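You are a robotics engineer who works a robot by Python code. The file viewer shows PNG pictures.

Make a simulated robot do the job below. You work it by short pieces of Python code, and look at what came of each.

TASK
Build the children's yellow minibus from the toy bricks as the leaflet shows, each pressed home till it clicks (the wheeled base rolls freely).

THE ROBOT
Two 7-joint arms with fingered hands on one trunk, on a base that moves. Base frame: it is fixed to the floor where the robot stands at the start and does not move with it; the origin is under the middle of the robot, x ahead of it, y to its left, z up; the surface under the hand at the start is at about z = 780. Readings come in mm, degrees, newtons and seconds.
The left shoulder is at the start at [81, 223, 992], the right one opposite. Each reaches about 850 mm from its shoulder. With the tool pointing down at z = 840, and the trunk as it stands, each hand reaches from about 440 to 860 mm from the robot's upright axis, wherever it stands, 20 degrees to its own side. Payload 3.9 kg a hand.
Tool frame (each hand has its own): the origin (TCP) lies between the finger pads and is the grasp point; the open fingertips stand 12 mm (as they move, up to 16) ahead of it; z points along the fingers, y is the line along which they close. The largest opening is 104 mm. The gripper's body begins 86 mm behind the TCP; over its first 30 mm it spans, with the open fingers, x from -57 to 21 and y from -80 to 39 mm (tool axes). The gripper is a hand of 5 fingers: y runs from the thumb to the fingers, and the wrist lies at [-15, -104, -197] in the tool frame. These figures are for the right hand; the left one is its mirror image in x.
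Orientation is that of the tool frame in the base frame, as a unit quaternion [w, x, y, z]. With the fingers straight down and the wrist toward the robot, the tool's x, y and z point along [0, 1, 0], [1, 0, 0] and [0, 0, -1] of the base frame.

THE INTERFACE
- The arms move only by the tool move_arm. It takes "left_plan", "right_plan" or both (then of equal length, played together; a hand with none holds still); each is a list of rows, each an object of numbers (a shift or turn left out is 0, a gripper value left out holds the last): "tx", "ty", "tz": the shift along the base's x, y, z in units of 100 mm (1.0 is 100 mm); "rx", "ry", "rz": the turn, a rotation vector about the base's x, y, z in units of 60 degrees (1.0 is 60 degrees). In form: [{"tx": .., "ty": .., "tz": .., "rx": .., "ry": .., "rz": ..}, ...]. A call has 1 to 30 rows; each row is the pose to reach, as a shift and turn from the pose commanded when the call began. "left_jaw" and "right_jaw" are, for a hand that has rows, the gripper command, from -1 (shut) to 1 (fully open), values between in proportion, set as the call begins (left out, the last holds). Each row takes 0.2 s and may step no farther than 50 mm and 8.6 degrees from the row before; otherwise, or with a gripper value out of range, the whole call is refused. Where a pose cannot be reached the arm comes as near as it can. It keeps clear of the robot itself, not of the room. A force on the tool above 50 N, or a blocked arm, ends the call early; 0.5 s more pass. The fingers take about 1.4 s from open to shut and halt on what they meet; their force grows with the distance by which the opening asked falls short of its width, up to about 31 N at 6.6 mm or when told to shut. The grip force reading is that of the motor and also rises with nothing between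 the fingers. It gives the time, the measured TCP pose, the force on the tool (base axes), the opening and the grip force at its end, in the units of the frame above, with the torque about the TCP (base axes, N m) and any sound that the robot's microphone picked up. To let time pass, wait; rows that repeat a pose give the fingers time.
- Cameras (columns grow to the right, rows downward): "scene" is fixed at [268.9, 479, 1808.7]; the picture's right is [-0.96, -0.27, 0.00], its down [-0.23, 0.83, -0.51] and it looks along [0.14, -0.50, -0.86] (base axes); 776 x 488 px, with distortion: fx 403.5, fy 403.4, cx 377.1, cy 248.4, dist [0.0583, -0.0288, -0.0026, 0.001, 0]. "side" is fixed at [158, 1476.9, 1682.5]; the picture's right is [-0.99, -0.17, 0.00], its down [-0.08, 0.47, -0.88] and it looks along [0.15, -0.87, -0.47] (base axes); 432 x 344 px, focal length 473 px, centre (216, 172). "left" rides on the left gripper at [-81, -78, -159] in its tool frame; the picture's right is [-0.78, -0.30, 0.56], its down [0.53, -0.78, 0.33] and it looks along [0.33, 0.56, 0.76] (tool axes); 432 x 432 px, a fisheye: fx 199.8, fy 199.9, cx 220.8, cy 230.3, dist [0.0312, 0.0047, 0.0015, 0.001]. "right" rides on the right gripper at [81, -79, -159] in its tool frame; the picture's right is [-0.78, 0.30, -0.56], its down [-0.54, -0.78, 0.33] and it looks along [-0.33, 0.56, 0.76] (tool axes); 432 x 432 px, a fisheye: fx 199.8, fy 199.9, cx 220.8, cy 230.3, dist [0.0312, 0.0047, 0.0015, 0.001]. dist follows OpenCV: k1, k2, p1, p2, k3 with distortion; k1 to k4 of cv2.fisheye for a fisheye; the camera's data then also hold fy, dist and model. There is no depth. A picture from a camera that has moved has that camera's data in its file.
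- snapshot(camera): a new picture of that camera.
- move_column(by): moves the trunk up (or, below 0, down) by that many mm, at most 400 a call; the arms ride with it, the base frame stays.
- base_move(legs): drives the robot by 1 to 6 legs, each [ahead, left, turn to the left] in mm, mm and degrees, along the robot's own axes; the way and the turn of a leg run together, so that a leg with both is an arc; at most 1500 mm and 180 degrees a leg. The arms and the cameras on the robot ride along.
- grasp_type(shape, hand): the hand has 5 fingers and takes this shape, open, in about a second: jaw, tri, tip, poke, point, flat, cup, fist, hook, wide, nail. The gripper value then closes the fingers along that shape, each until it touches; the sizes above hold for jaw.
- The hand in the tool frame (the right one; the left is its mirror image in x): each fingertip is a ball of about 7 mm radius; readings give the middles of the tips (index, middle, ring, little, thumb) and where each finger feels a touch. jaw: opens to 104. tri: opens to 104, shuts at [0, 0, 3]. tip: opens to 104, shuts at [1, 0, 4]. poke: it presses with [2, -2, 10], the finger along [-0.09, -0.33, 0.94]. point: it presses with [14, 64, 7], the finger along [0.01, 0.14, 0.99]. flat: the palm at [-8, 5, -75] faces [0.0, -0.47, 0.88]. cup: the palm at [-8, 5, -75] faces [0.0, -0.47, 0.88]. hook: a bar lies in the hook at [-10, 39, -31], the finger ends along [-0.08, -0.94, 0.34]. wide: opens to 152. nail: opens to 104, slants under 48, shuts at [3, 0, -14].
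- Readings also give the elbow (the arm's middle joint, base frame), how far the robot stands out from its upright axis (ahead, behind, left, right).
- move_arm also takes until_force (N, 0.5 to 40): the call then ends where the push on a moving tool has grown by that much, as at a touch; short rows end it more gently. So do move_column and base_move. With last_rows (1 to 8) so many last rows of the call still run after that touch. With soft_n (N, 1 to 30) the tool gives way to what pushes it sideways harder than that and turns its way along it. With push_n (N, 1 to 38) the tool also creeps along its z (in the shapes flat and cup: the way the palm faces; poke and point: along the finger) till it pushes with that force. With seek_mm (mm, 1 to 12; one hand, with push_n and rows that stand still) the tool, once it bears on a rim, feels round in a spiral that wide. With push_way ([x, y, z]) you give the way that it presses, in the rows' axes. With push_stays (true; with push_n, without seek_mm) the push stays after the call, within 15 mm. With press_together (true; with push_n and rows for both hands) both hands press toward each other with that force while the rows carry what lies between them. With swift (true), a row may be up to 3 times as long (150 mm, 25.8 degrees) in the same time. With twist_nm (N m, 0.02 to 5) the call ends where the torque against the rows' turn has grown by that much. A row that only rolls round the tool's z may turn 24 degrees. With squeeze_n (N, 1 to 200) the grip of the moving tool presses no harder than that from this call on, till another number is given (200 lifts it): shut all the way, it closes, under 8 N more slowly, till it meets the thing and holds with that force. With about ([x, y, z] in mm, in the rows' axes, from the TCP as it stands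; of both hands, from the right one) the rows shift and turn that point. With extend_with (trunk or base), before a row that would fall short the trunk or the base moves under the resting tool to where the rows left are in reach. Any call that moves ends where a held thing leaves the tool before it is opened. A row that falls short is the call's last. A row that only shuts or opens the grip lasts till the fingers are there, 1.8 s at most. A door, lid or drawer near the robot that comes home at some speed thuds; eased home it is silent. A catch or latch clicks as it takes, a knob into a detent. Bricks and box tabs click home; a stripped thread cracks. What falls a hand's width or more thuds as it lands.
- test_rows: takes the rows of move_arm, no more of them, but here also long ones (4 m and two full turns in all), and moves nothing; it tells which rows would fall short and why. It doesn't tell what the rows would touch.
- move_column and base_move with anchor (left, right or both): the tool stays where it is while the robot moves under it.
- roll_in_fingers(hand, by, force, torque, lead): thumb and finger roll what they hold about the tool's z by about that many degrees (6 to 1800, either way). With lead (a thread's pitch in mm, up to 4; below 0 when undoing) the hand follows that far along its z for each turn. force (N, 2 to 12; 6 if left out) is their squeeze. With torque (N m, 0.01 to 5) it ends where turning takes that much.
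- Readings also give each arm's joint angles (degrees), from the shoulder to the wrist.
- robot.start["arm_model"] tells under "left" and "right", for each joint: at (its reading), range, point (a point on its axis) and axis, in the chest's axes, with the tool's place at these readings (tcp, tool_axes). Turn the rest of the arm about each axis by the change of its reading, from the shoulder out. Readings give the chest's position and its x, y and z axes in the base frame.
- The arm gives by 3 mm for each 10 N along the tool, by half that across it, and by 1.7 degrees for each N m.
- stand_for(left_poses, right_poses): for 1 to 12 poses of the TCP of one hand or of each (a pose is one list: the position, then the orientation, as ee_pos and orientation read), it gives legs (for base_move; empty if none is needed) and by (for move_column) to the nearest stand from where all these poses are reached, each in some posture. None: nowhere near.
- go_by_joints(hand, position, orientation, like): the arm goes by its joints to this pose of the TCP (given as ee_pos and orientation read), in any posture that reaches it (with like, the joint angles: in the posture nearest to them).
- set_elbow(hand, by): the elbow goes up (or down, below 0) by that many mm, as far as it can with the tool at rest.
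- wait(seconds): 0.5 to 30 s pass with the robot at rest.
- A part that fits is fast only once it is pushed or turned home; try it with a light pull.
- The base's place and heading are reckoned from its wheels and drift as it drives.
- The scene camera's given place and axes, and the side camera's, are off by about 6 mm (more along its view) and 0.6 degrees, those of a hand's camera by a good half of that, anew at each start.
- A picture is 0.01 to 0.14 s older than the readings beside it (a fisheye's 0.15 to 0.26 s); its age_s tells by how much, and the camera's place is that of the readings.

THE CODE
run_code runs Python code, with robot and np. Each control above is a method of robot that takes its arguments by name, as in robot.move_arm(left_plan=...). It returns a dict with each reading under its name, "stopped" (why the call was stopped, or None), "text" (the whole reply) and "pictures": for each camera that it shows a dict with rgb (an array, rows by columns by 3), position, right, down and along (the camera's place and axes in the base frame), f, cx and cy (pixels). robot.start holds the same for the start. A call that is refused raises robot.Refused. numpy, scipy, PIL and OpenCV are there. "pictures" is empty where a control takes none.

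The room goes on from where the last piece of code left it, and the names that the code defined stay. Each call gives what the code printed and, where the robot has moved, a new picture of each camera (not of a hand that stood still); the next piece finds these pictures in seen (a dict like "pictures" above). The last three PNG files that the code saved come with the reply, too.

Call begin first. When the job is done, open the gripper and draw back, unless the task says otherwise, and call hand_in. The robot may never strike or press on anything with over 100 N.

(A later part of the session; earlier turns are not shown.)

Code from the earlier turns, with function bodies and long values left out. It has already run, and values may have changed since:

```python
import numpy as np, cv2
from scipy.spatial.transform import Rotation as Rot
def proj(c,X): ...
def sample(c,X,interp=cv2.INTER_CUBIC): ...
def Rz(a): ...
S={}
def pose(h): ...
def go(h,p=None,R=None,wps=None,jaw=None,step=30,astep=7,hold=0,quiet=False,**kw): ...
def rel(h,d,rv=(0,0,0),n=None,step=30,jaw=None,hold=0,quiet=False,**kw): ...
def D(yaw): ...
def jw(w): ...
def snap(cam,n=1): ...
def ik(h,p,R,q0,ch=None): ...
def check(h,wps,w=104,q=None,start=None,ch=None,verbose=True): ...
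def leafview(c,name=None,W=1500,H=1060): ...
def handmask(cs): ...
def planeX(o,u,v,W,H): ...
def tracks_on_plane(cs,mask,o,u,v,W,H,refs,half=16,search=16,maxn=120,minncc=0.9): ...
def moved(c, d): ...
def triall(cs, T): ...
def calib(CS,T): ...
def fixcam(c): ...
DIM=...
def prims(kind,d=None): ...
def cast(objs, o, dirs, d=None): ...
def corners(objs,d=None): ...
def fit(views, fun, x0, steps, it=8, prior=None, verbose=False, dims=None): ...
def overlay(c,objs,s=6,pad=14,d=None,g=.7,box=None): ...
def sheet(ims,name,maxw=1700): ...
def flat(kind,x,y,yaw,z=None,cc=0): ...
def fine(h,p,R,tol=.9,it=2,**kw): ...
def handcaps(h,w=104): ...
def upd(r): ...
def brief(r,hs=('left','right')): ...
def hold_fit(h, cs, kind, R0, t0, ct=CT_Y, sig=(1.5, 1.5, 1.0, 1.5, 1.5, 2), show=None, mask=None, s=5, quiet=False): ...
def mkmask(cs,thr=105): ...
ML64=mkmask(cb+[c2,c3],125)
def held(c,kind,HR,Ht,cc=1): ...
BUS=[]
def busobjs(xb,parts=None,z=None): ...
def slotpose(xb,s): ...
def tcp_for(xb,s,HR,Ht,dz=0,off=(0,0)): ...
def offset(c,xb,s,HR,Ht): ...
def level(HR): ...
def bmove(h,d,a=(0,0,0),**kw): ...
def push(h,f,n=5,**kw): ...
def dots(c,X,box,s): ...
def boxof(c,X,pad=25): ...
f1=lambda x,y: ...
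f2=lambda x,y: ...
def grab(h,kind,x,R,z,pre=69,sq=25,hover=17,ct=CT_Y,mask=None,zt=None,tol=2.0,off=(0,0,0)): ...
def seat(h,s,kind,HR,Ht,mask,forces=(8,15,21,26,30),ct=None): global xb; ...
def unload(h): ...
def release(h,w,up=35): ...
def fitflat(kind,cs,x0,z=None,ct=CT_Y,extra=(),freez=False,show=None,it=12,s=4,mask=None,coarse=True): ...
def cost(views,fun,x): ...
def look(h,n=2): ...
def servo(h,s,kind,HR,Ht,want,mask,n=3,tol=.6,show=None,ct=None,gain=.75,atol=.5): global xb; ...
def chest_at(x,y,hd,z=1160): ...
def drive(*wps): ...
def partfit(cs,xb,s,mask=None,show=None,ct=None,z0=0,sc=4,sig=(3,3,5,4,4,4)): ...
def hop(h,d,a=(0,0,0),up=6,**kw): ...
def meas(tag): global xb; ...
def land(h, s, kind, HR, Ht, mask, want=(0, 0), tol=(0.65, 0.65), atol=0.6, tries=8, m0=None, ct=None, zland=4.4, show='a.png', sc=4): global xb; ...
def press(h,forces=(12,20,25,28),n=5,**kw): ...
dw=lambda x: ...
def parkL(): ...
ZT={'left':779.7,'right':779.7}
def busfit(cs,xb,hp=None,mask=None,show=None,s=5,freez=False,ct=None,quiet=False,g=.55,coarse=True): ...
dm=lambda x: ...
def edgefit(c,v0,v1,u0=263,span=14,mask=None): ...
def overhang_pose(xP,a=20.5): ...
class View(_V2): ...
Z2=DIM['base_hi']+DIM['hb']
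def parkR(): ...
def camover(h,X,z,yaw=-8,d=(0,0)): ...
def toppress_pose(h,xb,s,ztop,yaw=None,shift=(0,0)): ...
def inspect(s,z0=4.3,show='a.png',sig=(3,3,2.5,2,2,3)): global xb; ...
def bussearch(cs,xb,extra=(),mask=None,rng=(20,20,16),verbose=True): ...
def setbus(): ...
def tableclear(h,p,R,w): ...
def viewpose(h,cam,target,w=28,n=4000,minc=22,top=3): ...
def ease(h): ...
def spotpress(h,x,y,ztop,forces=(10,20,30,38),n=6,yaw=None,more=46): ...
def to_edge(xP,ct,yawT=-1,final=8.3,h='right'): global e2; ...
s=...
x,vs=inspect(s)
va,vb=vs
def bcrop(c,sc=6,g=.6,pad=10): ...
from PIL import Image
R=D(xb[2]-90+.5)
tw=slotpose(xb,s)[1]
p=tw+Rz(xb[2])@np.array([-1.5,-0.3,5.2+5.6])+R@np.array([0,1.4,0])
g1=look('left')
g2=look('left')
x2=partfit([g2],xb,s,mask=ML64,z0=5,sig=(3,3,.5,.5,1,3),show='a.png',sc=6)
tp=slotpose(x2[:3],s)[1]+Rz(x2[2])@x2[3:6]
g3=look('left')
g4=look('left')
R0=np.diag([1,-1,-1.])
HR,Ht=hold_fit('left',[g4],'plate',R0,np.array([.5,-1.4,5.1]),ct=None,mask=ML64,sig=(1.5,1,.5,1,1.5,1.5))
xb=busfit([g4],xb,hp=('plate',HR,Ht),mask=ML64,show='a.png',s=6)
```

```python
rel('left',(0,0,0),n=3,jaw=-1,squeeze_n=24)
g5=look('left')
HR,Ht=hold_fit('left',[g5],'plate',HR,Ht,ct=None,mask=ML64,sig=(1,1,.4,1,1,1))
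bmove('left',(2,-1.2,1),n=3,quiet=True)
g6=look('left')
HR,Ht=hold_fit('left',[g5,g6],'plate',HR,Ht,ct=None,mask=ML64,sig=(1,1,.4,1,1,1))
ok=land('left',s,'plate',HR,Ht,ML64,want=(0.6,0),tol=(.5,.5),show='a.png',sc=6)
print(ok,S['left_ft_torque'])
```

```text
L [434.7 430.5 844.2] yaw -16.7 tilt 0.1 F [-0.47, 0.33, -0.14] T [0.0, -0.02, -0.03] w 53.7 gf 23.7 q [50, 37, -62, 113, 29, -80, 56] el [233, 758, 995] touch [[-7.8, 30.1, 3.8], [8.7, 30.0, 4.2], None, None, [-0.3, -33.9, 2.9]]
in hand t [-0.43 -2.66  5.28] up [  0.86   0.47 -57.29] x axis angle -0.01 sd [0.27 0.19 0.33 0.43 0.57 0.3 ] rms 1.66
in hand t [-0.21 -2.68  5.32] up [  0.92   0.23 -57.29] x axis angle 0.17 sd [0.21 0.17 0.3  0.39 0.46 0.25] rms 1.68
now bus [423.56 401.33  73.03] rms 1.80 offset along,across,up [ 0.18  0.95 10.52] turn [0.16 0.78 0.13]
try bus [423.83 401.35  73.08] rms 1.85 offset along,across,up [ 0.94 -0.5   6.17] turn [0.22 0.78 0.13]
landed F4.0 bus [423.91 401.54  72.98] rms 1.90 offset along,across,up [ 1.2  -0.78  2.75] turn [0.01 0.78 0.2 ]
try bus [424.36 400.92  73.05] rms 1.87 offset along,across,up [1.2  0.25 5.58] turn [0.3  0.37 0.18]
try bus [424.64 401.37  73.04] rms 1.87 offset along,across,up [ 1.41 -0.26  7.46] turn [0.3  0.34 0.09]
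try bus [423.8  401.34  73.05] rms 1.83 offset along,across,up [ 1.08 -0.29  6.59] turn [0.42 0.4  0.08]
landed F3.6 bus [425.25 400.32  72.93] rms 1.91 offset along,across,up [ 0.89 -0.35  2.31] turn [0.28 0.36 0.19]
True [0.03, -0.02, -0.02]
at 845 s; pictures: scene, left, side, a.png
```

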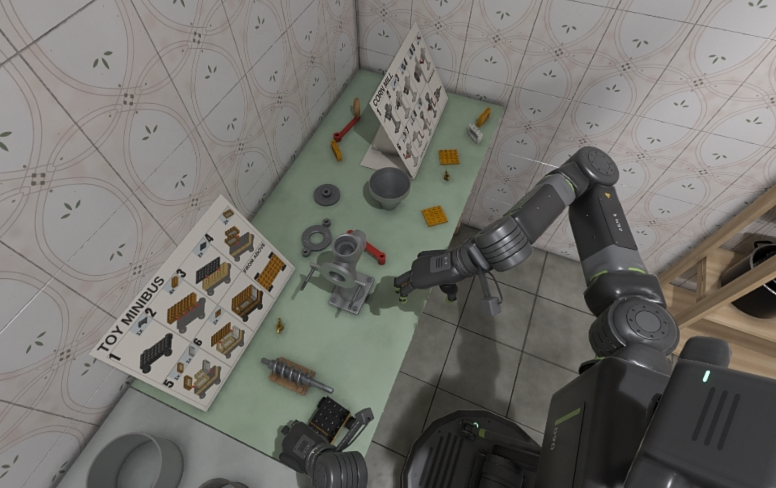

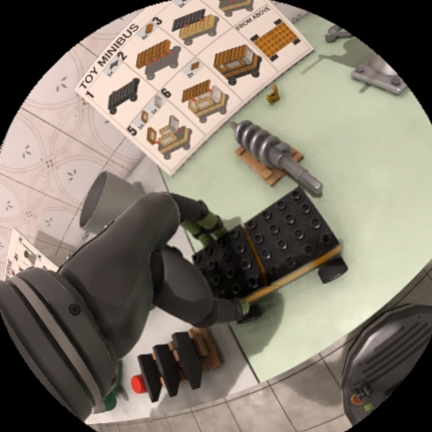

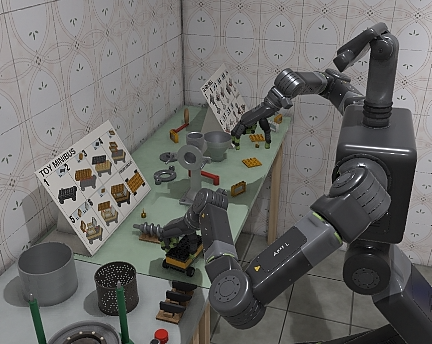

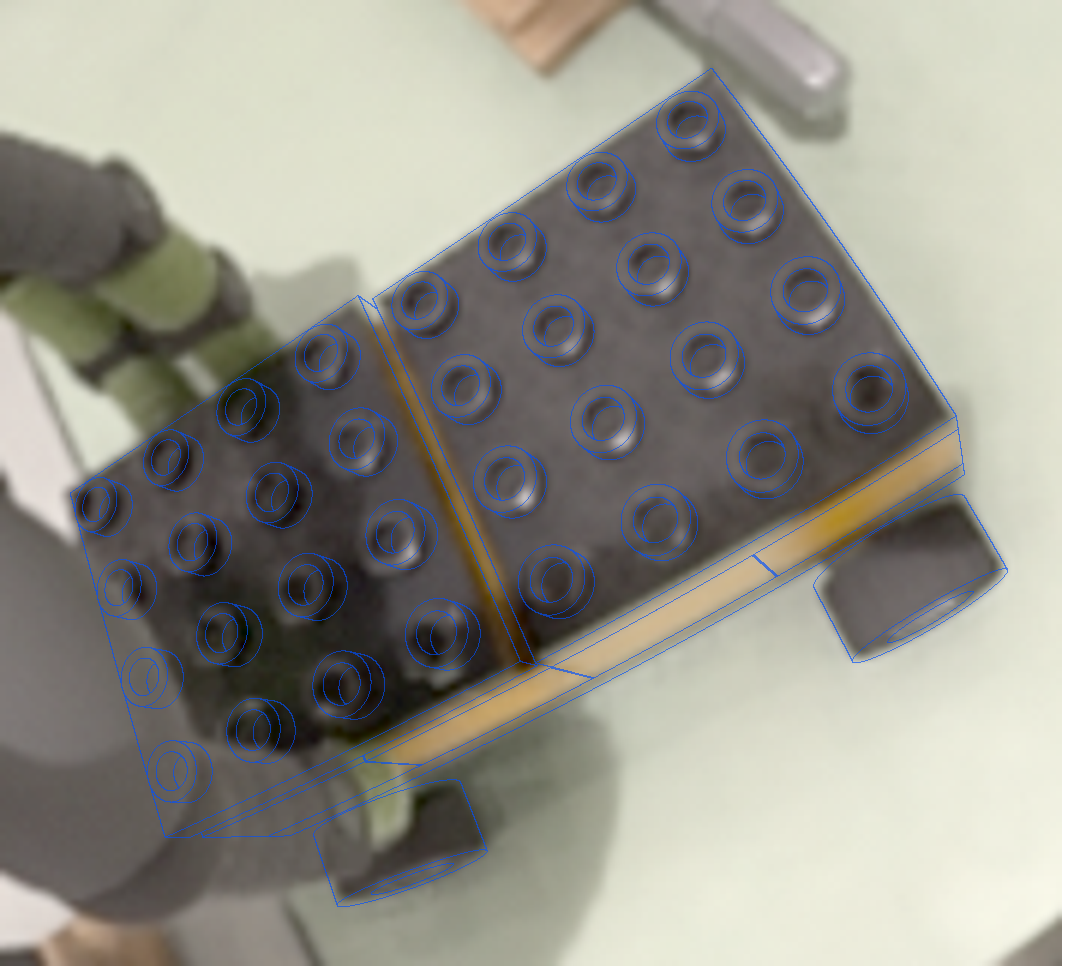

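```python
print(pose('left')[0],ZT,S['left_force'])
def gapval(c,xb):
    xs=np.arange(-5,7,.25); ys=np.arange(-20,20,1.)
    X=np.array([[[a,b,54] for a in xs] for b in ys])@Rz(xb[2]).T+[xb[0],xb[1],DIM['zt']]
    cc=dict(c); cc['rgb']=((c['rgb']/255.)**2.2).astype(np.float32); im=sample(cc,X); y=im[...,0]-im[...,2]
    print('gap yellow',[round(float(y[k:k+10].mean(0).sum()*.25),3) for k in(0,10,20,30)])
c=look('left'); gapval(c,xb)
rel('left',(0,0,1.3),n=3); c=look('left'); gapval(c,xb)
bmove('left',(-1.6,0.3,0),n=5); c=look('left'); gapval(c,xb)
xb=busfit([c],xb,hp=('plate',HR,Ht),mask=ML64,show='a.png',s=6,coarse=False); offset(c,xb,s,HR,Ht)
```

```text
[437.2 431.7 838.2] {'left': 779.7, 'right': 779.7} [-0.2, -0.4, 1.7]
gap yellow [0.23, 0.214, 0.258, 0.271]
L [437.4 431.8 838.4] yaw -16.7 tilt 0.6 F [0.3, 0.3, 2.5] T [0.02, -0.03, -0.03] w 52.3 gf 24.4 q [50, 37, -62, 112, 28, -80, 55] el [233, 753, 992] touch [[-8.6, 30.1, 3.9], [9.0, 30.3, 3.3], None, None, [-0.2, -34.0, 2.9]]
gap yellow [0.165, 0.148, 0.147, 0.038]
L [436.9 431.8 839. ] yaw -16.7 tilt 0.6 F [0.4, -0.1, 2.1] T [-0.01, -0.06, -0.05] w 52.3 gf 24.2 q [50, 36, -62, 112, 28, -80, 55] el [230, 754, 988] touch [[-9.0, 30.4, 3.9], [8.9, 29.8, 3.1], None, None, [-1.0, -34.5, 3.2]]
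gap yellow [0.236, 0.173, 0.167, 0.123]
bus [423.76 400.83  73.  ] sd [0.02 0.02 0.04] rms 1.81
offset along,across,up [ 1.08 -0.09  3.5 ] turn [0.35 0.26 0.18]
at 848 s; pictures: scene, side, a.png
```

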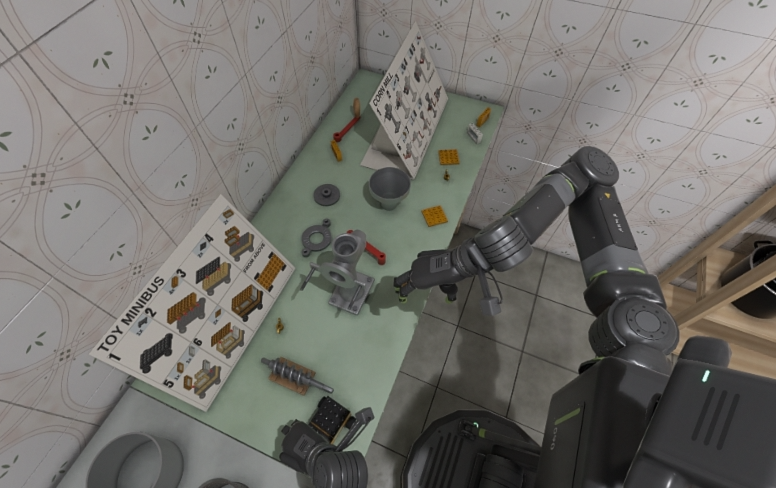

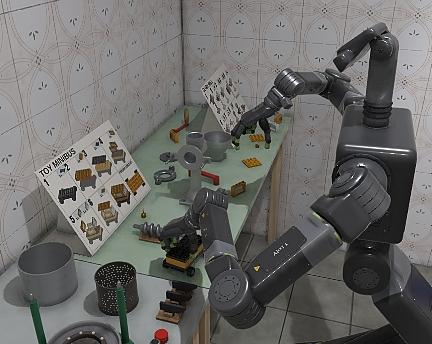

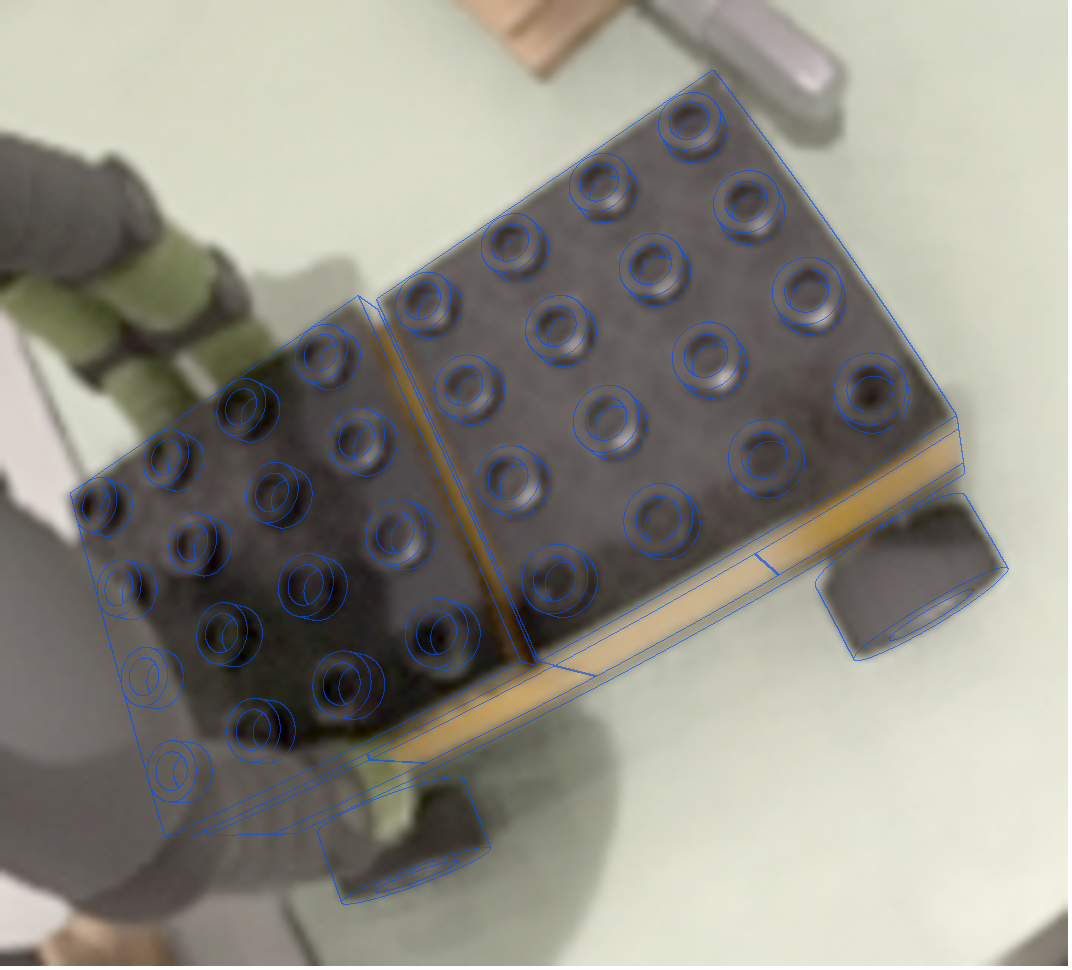

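```python
def mf(h):
    r=upd(robot.wait(seconds=.6)); return np.array(r[h+'_mean force'])
for i in range(4):
    F=mf('left'); print(F,pose('left')[0])
    if F[2]<.45: break
    rel('left',(0,0,.3*F[2]+.4),n=3,quiet=True)
bmove('left',(-2.2,0.0,0),n=6); c=look('left'); gapval(c,xb); print(mf('left'))
xb=busfit([c],xb,hp=('plate',HR,Ht),mask=ML64,show='a.png',s=6,coarse=False); offset(c,xb,s,HR,Ht)
```

```text
[0.3  0.14 0.92] [436.7 431.9 839. ]
[0.13 0.08 0.81] [436.7 431.9 839. ]
[ 0.56 -0.38  0.51] [435.3 430.7 839.3]
[-0.35 -0.45 -0.06] [435.7 430.1 839.6]
L [435.9 427.2 840.9] yaw -16.6 tilt 0.6 F [-0.3, -0.2, -0.7] T [-0.03, 0.04, 0.0] w 52.0 gf 24.5 q [50, 36, -63, 112, 28, -80, 55] el [232, 749, 986] touch [[-8.9, 30.2, 4.2], [8.3, 31.1, 5.1], None, None, [-0.2, -33.7, 3.0]]
gap yellow [0.04, 0.043, 0.024, 0.027]
[ 0.03 -0.09 -0.47]
bus [423.71 398.3   73.45] sd [0.03 0.03 0.04] rms 1.88
offset along,across,up [-1.06 -0.22  5.4 ] turn [ 0.43  0.34 -0.31]
at 856 s; pictures: scene, left, side, a.png
```

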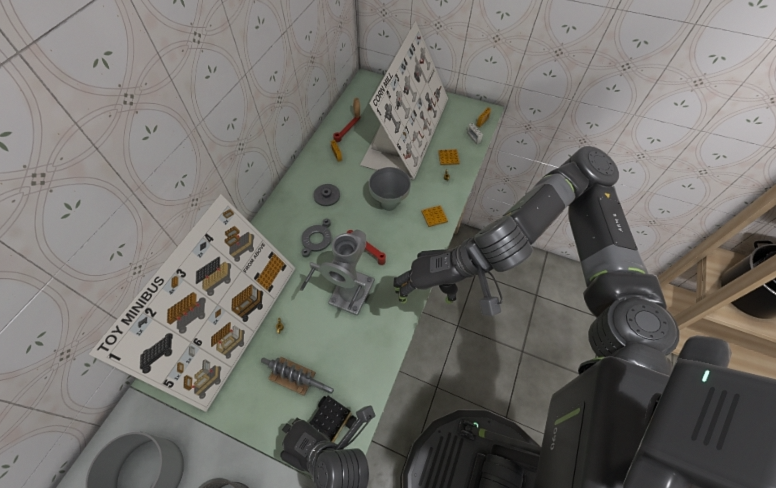

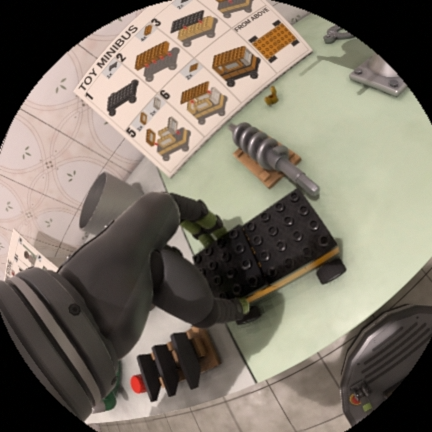

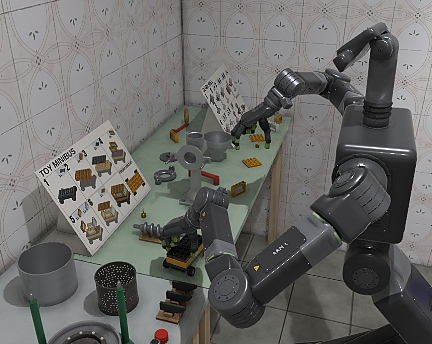

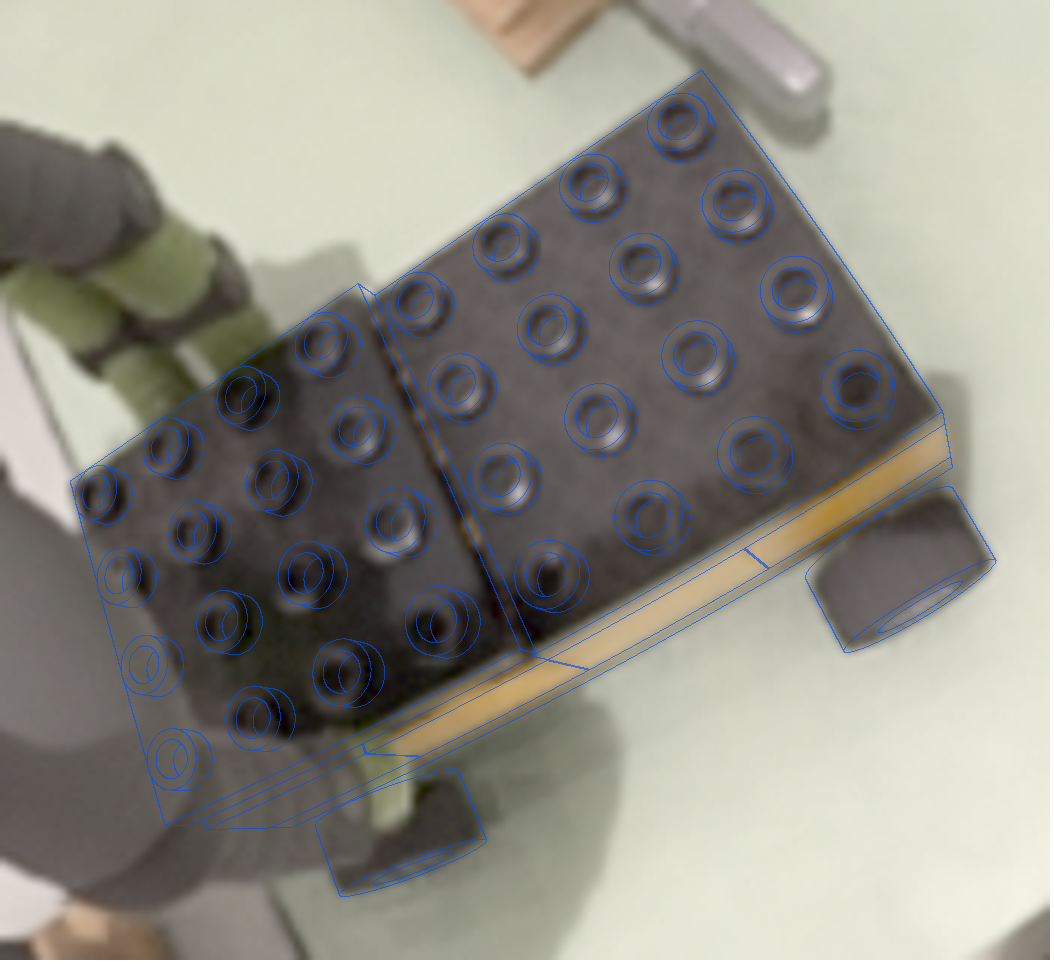

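```python
r=rel('left',(0,0,0),n=5,push_n=3); c=look('left'); gapval(c,xb)
xb=busfit([c],xb,hp=('plate',HR,Ht),mask=ML64,show='a.png',s=6,coarse=False); d,a=offset(c,xb,s,HR,Ht)
if d[2]<3.8 and abs(d[1])<.8:
    ok=press('left',(12,20,25,29)); print(ok)
    c=look('left'); gapval(c,xb)
    xb=busfit([c],xb,hp=('plate',HR,Ht),mask=ML64,show='a.png',s=6,coarse=False); d,a=offset(c,xb,s,HR,Ht)
```

```text
L [435.8 428.4 837.3] yaw -16.6 tilt 0.6 F [-0.52, 0.13, 1.73] T [0.0, 0.02, 0.07] w 52.0 gf 24.0 q [50, 36, -63, 112, 28, -80, 56] el [235, 750, 989] touch [[-9.4, 30.1, 2.8], [9.9, 30.0, 3.1], None, None, [0.1, -33.4, 3.4]]
gap yellow [0.029, 0.019, 0.021, 0.019]
bus [423.52 398.81  73.53] sd [0.03 0.03 0.04] rms 1.82
offset along,across,up [-0.86 -0.72  2.21] turn [ 0.36  0.4  -0.21]
push 12 [435.5 427.4 838.6] F [-2.18, 0.63, 9.18] [-1.9, 0.4, 13.8] T [-0.12, -0.43, 0.04] w 47.9 [[-10.0, 30.4, 7.7], [8.3, 31.2, 8.4], None, None, [0.7, -33.8, 1.8]] []
push 20 [435.8 426.6 837.7] F [-4.1, 1.31, 17.06] [-6.6, 2.7, 21.3] T [-0.23, -0.56, 0.03] w 48.0 [[-9.7, 29.2, 8.2], [8.1, 30.5, 9.3], None, None, [-0.3, -33.2, 2.0]] []
push 25 [435.7 426.5 837.3] F [-6.0, 1.69, 23.38] [-6.2, 2.6, 24.5] T [-0.29, -0.73, 0.03] w 48.2 [[-9.6, 29.3, 7.4], [8.0, 29.5, 9.4], None, None, [-0.6, -33.0, 2.5]] []
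push 29 [436.  426.3 836.8] F [-7.27, 2.31, 28.29] [-7.5, 2.4, 28.0] T [-0.33, -0.7, 0.02] w 49.2 [[-9.7, 28.0, 7.4], [8.3, 29.3, 7.8], None, None, [0.1, -34.0, 1.6]] []
False
gap yellow [0.018, 0.024, 0.026, 0.029]
bus [424.02 397.25  72.6 ] sd [0.03 0.03 0.05] rms 1.96
offset along,across,up [-1.36 -0.9   1.04] turn [-2.19  0.85  0.51]
at 864 s; pictures: scene, right, left, side, a.png
```

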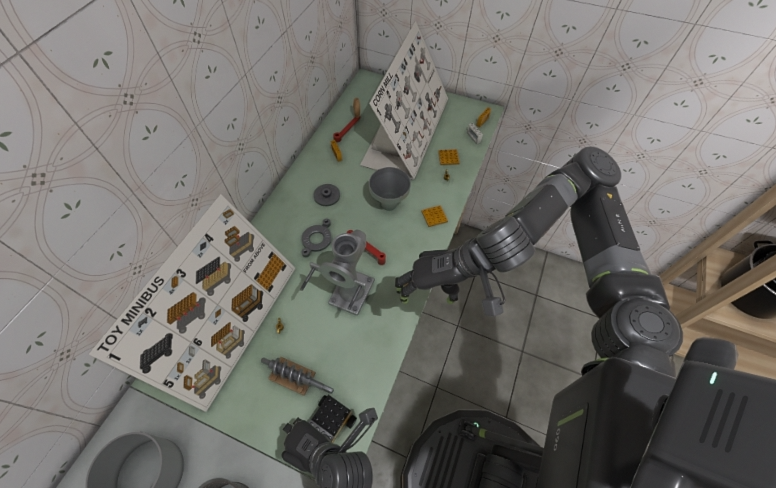

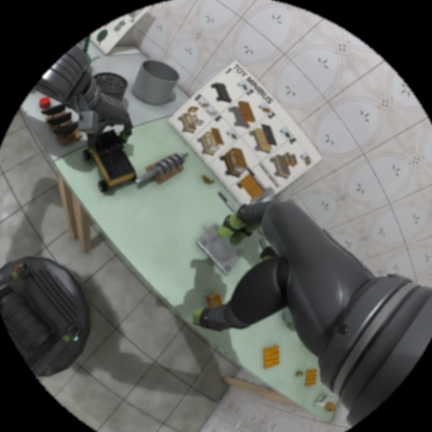

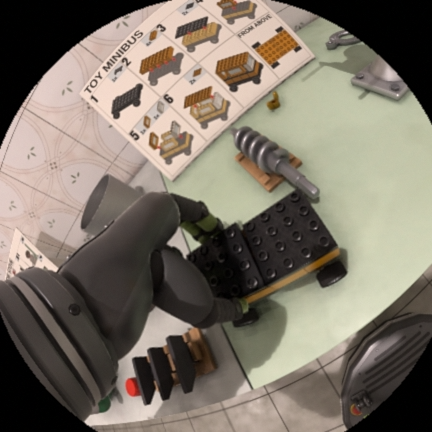

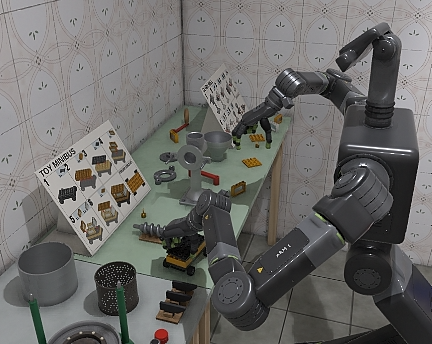

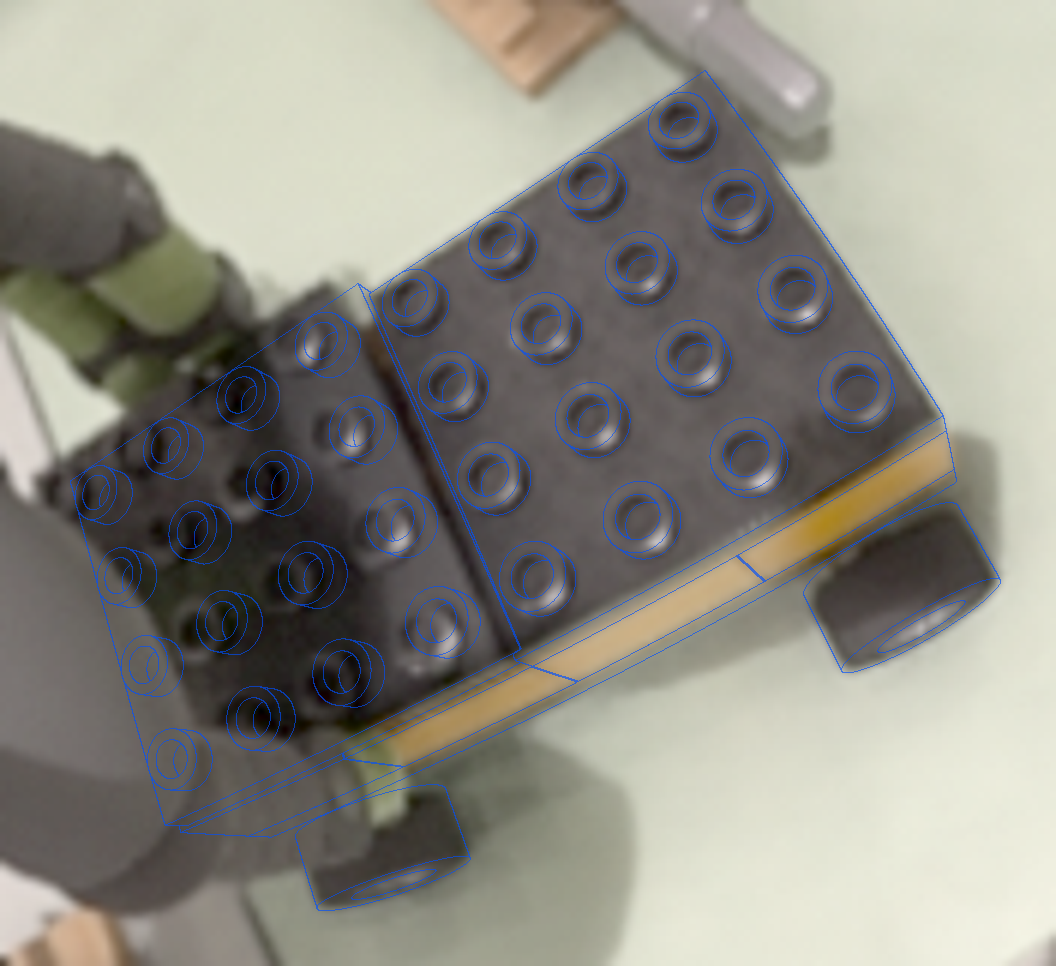

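```python
for i in range(7):
    F=mf('left'); print(F,pose('left')[0],S['left_grip_width'],S.get('left_touch'))
    if F[2]<2.5: break
    rel('left',(0,0,min(F[2]*.2+.5,4)),n=5,quiet=True)
c=look('left')
xb=busfit([c],xb,hp=('plate',HR,Ht),mask=ML64,coarse=False)
HR2,Ht2=hold_fit('left',[c],'plate',HR,Ht,ct=None,mask=ML64,sig=(3,3,4,8,8,4),show='a.png',s=7)
Image.fromarray(bcrop(c,6)).save('b.png')
for k in S:
    if k.startswith('left') and 'tip' in k: print(k,S[k])
```

```text
[-7.05  1.96 27.94] [436.1 426.5 836.8] 48.7 [[-9.9, 27.7, 7.5], [8.4, 28.7, 8.0], None, None, [-0.1, -33.6, 2.2]]
[-4.81  1.5  22.42] [438.  426.9 837.1] 48.4 [[-10.0, 29.2, 8.5], [7.8, 29.4, 9.3], None, None, [-0.3, -33.6, 2.3]]
[-1.97  0.67 15.58] [437.1 426.7 838.4] 48.1 [[-9.4, 29.5, 7.7], [7.9, 30.6, 8.5], None, None, [-0.2, -32.7, 2.8]]
[ 0.96 -0.2  10.55] [437.  428.  838.5] 47.8 [[-9.6, 30.2, 8.8], [7.7, 30.5, 8.9], None, None, [0.0, -31.4, 2.2]]
[-0.55  0.04  8.46] [436.  427.1 839.4] 46.9 [[-9.6, 29.9, 8.0], [6.5, 31.1, 11.1], None, None, [-0.1, -31.7, 2.3]]
[ 1.05 -0.18  4.47] [437.3 427.5 838.8] 46.3 [[-9.8, 30.7, 6.8], [6.5, 30.4, 10.4], None, None, [0.4, -32.2, 1.8]]
[ 0.91 -0.59  3.22] [437.2 428.  839. ] 46.6 [[-10.7, 30.0, 7.2], [7.4, 31.4, 11.2], None, None, [-1.1, -32.1, 2.8]]
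bus [423.96 399.17  73.11] sd [0.03 0.03 0.04] rms 1.97
in hand t [-0.39 -3.53  7.58] up [  1.44   0.78 -57.28] x axis angle 0.58 sd [0.29 0.31 0.67 0.78 1.2  0.32] rms 1.72
left_fingertips [[-8.3, 28.9, 4.3], [9.4, 30.0, 4.4], [25.3, -4.2, -65.2], [37.2, -4.9, -69.8], [-0.8, -30.8, 3.1]]
at 877 s; pictures: scene, left, side, a.png, b.png
```

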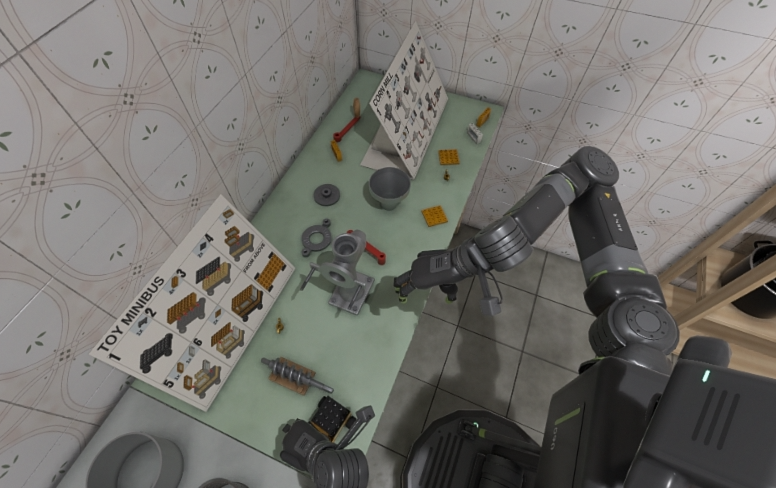

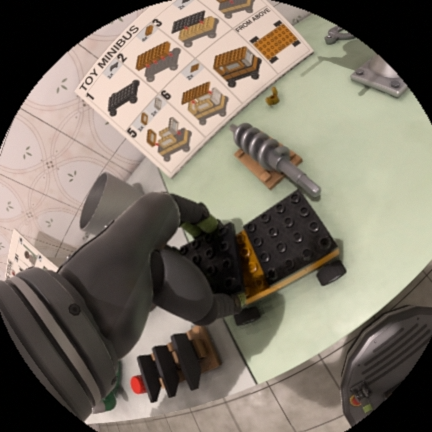

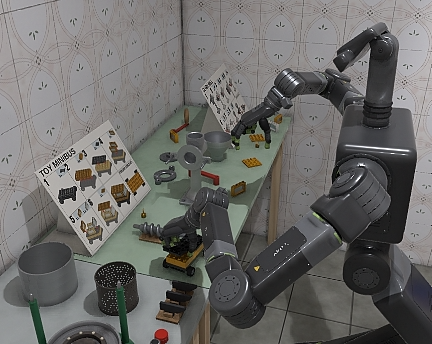

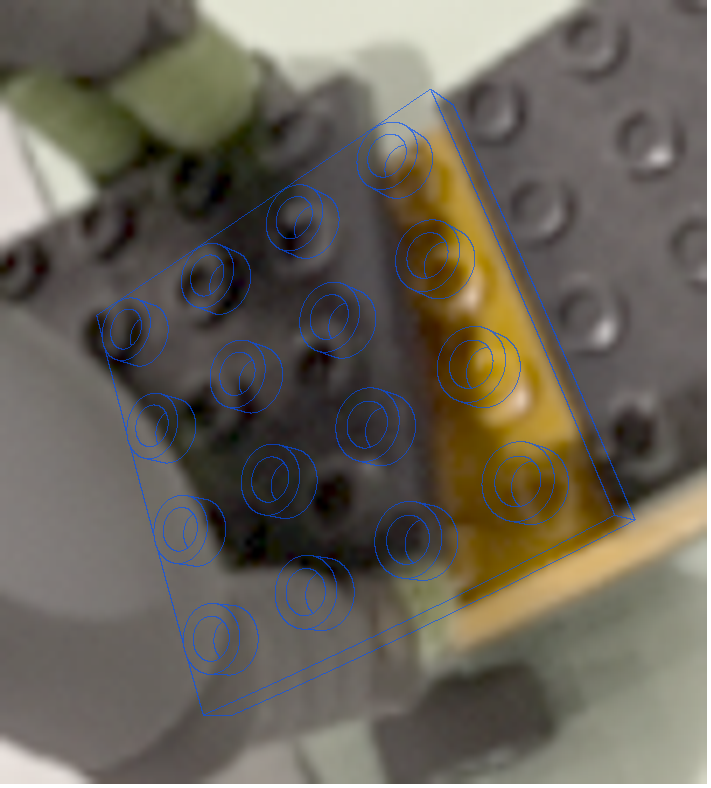

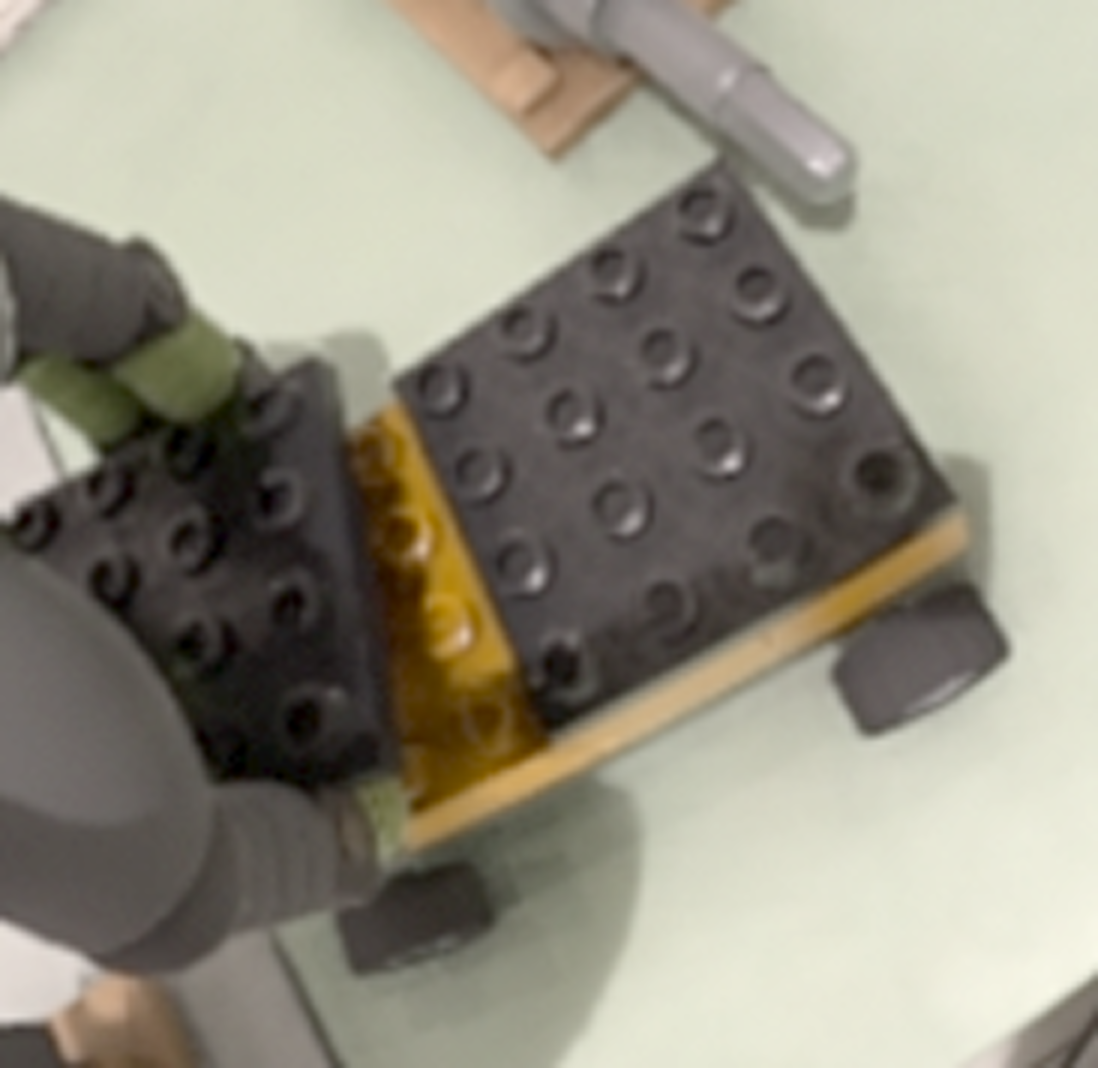

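```python
from scipy.optimize import least_squares
def bbox(c,pad=10):
    o=busobjs(xb); R,t=o[0][2],o[0][3]
    P=np.array([[a,b,z] for a in(-66,66) for b in(-48,48) for z in(0,(60 if len(BUS)<7 else 105))])@R.T+t
    uv=proj(c,P); return (uv.min(0)-pad).astype(int).clip(0)
o0=bbox(c)
px=np.array([(275,408),(185,452),(108,490),(33,525),(278,497),(192,540),(115,578),(293,605),(203,645),(307,715),(222,755),(322,358)],float)
P=np.array([(-24,-24,10),(-8,-24,10),(8,-24,10),(24,-24,10),(-24,-8,10),(-8,-8,10),(8,-8,10),(-24,8,10),(-8,8,10),(-24,24,10),(-8,24,10),(-32,-32,6.4)],float)
uv=(px+.5)/6-.5+o0
Rb=Rz(xb[2]); tb=np.array([xb[0],xb[1],779.7+Z2])
def f(x): return (proj(c,(P@Rot.from_rotvec(x[3:],degrees=True).as_matrix().T+x[:3])@Rb.T+tb)-uv).ravel()
for x0 in([45,0,10,-15,0,10],[45,0,10,15,0,-10]):
    r_=least_squares(f,x0); print(r_.x,np.sqrt((r_.fun**2).mean()))
x=r_.x; Rp=Rb@Rot.from_rotvec(x[3:],degrees=True).as_matrix(); tp=Rb@x[:3]+tb
print('corners in bus',np.array([[a,b,0] for a in(-32,32) for b in(-32,32)])@Rot.from_rotvec(x[3:],degrees=True).as_matrix().T+x[:3])
print('corners in tool',(np.array([[a,b,0] for a in(-32,32) for b in(-32,32)])@Rp.T+tp-c['tcp'])@c['R'])
print('tips in bus',(np.array(S['left_fingertips'])@c['R'].T+c['tcp']-tb)@Rb)
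sheet([overlay(c,[('plate',0,Rp,tp)],s=7)],'a.png')
cs_=snap('side'); cc_=snap('scene')
uv=proj(cs_,tp).astype(int); Image.fromarray(cv2.resize(cs_['rgb'][uv[1]-30:uv[1]+30,uv[0]-40:uv[0]+40],None,fx=10,fy=10,interpolation=cv2.INTER_CUBIC)).save('b.png')
```

```text
[39.2  -4.42 20.29  6.05 -0.33 -8.89] 0.5687407893672175
[39.2  -4.42 20.29  6.05 -0.33 -8.89] 0.5687407893635844
corners in bus [[  2.66 -30.91  17.  ]
 [ 12.51  31.97  23.74]
 [ 65.89 -40.8   16.84]
 [ 75.74  22.07  23.59]]
corners in tool [[-28.16  27.21  -6.7 ]
 [-17.89 -35.6  -13.51]
 [ 35.01  37.45  -5.86]
 [ 45.28 -25.35 -12.66]]
tips in bus [[ 22.64 -32.52   6.21]
 [ 40.35 -33.52   6.29]
 [ 55.33   0.94  75.97]
 [ 67.17   1.72  80.69]
 [ 29.8   27.22   7.33]]
at 877 s; pictures: a.png, b.png
```

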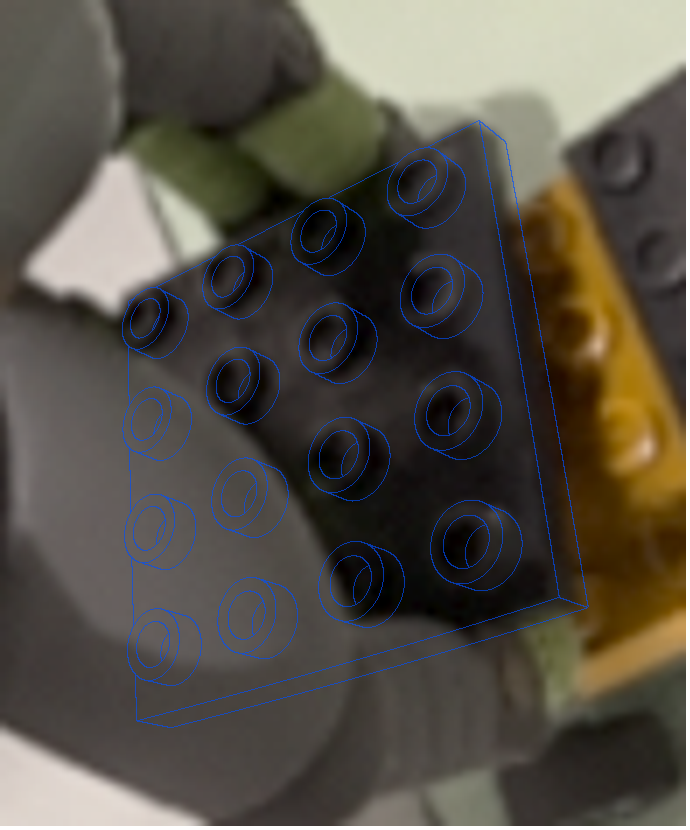

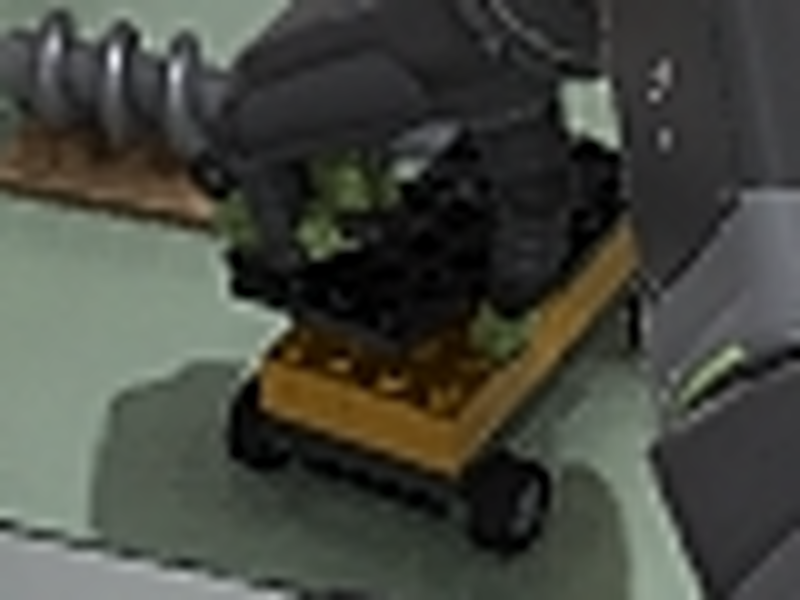

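```python
rel('left',(0,0,1.2),n=3,quiet=True)
rel('left',(0,0,0),n=3,jaw=-1,squeeze_n=8)
rel('left',(0,0,0),n=3,jaw=-1,squeeze_n=3)
ims=[bcrop(look('left'),3)]
w=S['left_grip_width']
for ww in np.arange(w+3.5,72,3.5):
    r=rel('left',(0,0,0),n=2,jaw=jw(ww)); ims.append(bcrop(look('left'),3))
    if 'thud' in r['text']: print('THUD')
sheet(ims,'a.png')
```

```text
L [436.2 428.  841.3] yaw -16.5 tilt 0.7 F [1.2, -0.25, 2.71] T [-0.03, -0.07, 0.05] w 43.4 gf 8.7 q [50, 36, -62, 112, 28, -81, 55] el [232, 751, 989] touch [[-11.2, 28.2, 5.1], [6.0, 28.5, 11.1], None, None, [3.0, -33.0, 8.3]]
L [436.7 428.1 840.3] yaw -16.6 tilt 0.6 F [1.97, -0.47, 3.28] T [0.0, 0.0, -0.02] w 44.6 gf 2.5 q [50, 36, -62, 112, 28, -81, 55] el [235, 749, 990] touch [[-9.0, 27.2, -0.3], [5.5, 29.2, 10.7], None, None, [0.3, -31.1, 6.0]]
L [436.6 428.4 840.7] yaw -16.7 tilt 0.6 F [0.7, -0.51, 0.97] T [-0.01, 0.01, -0.03] w 47.2 gf 0.1 q [50, 36, -62, 112, 28, -81, 55] el [233, 750, 988] touch [None, None, None, None, [-0.2, -31.4, 7.2]]
L [436.9 428.4 840.6] yaw -16.6 tilt 0.6 F [0.21, -0.44, 0.14] T [0.02, 0.05, -0.01] w 51.7 gf 0.0 q [50, 36, -62, 112, 28, -81, 55] el [233, 750, 988] touch [None, None, None, None, [0.5, -34.0, 7.8]]
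L [436.8 428.4 840.5] yaw -16.7 tilt 0.6 F [0.07, -0.23, 0.16] T [0.02, -0.01, 0.0] w 54.9 gf 0.0 q [50, 36, -62, 112, 28, -81, 55] el [233, 750, 988] 
L [436.7 428.4 840.5] yaw -16.7 tilt 0.6 F [0.14, 0.1, 0.09] T [-0.02, 0.03, 0.03] w 59.0 gf 0.0 q [50, 36, -62, 112, 28, -81, 55] el [233, 753, 986] 
L [436.8 428.4 840.5] yaw -16.6 tilt 0.6 F [-0.12, 0.54, -0.27] T [0.02, 0.02, 0.0] w 61.3 gf 0.1 q [50, 36, -62, 112, 28, -81, 55] el [236, 752, 987] 
L [436.8 428.4 840.5] yaw -16.7 tilt 0.6 F [-0.22, -0.02, 0.32] T [0.0, -0.01, 0.01] w 65.3 gf 0.1 q [50, 36, -62, 112, 28, -81, 55] el [234, 752, 988] 
L [436.8 428.4 840.5] yaw -16.7 tilt 0.6 F [0.04, 0.34, 0.04] T [0.02, -0.02, -0.01] w 68.6 gf 0.0 q [50, 36, -62, 112, 28, -81, 55] el [234, 752, 988]
at 890 s; pictures: scene, left, side, a.png
```

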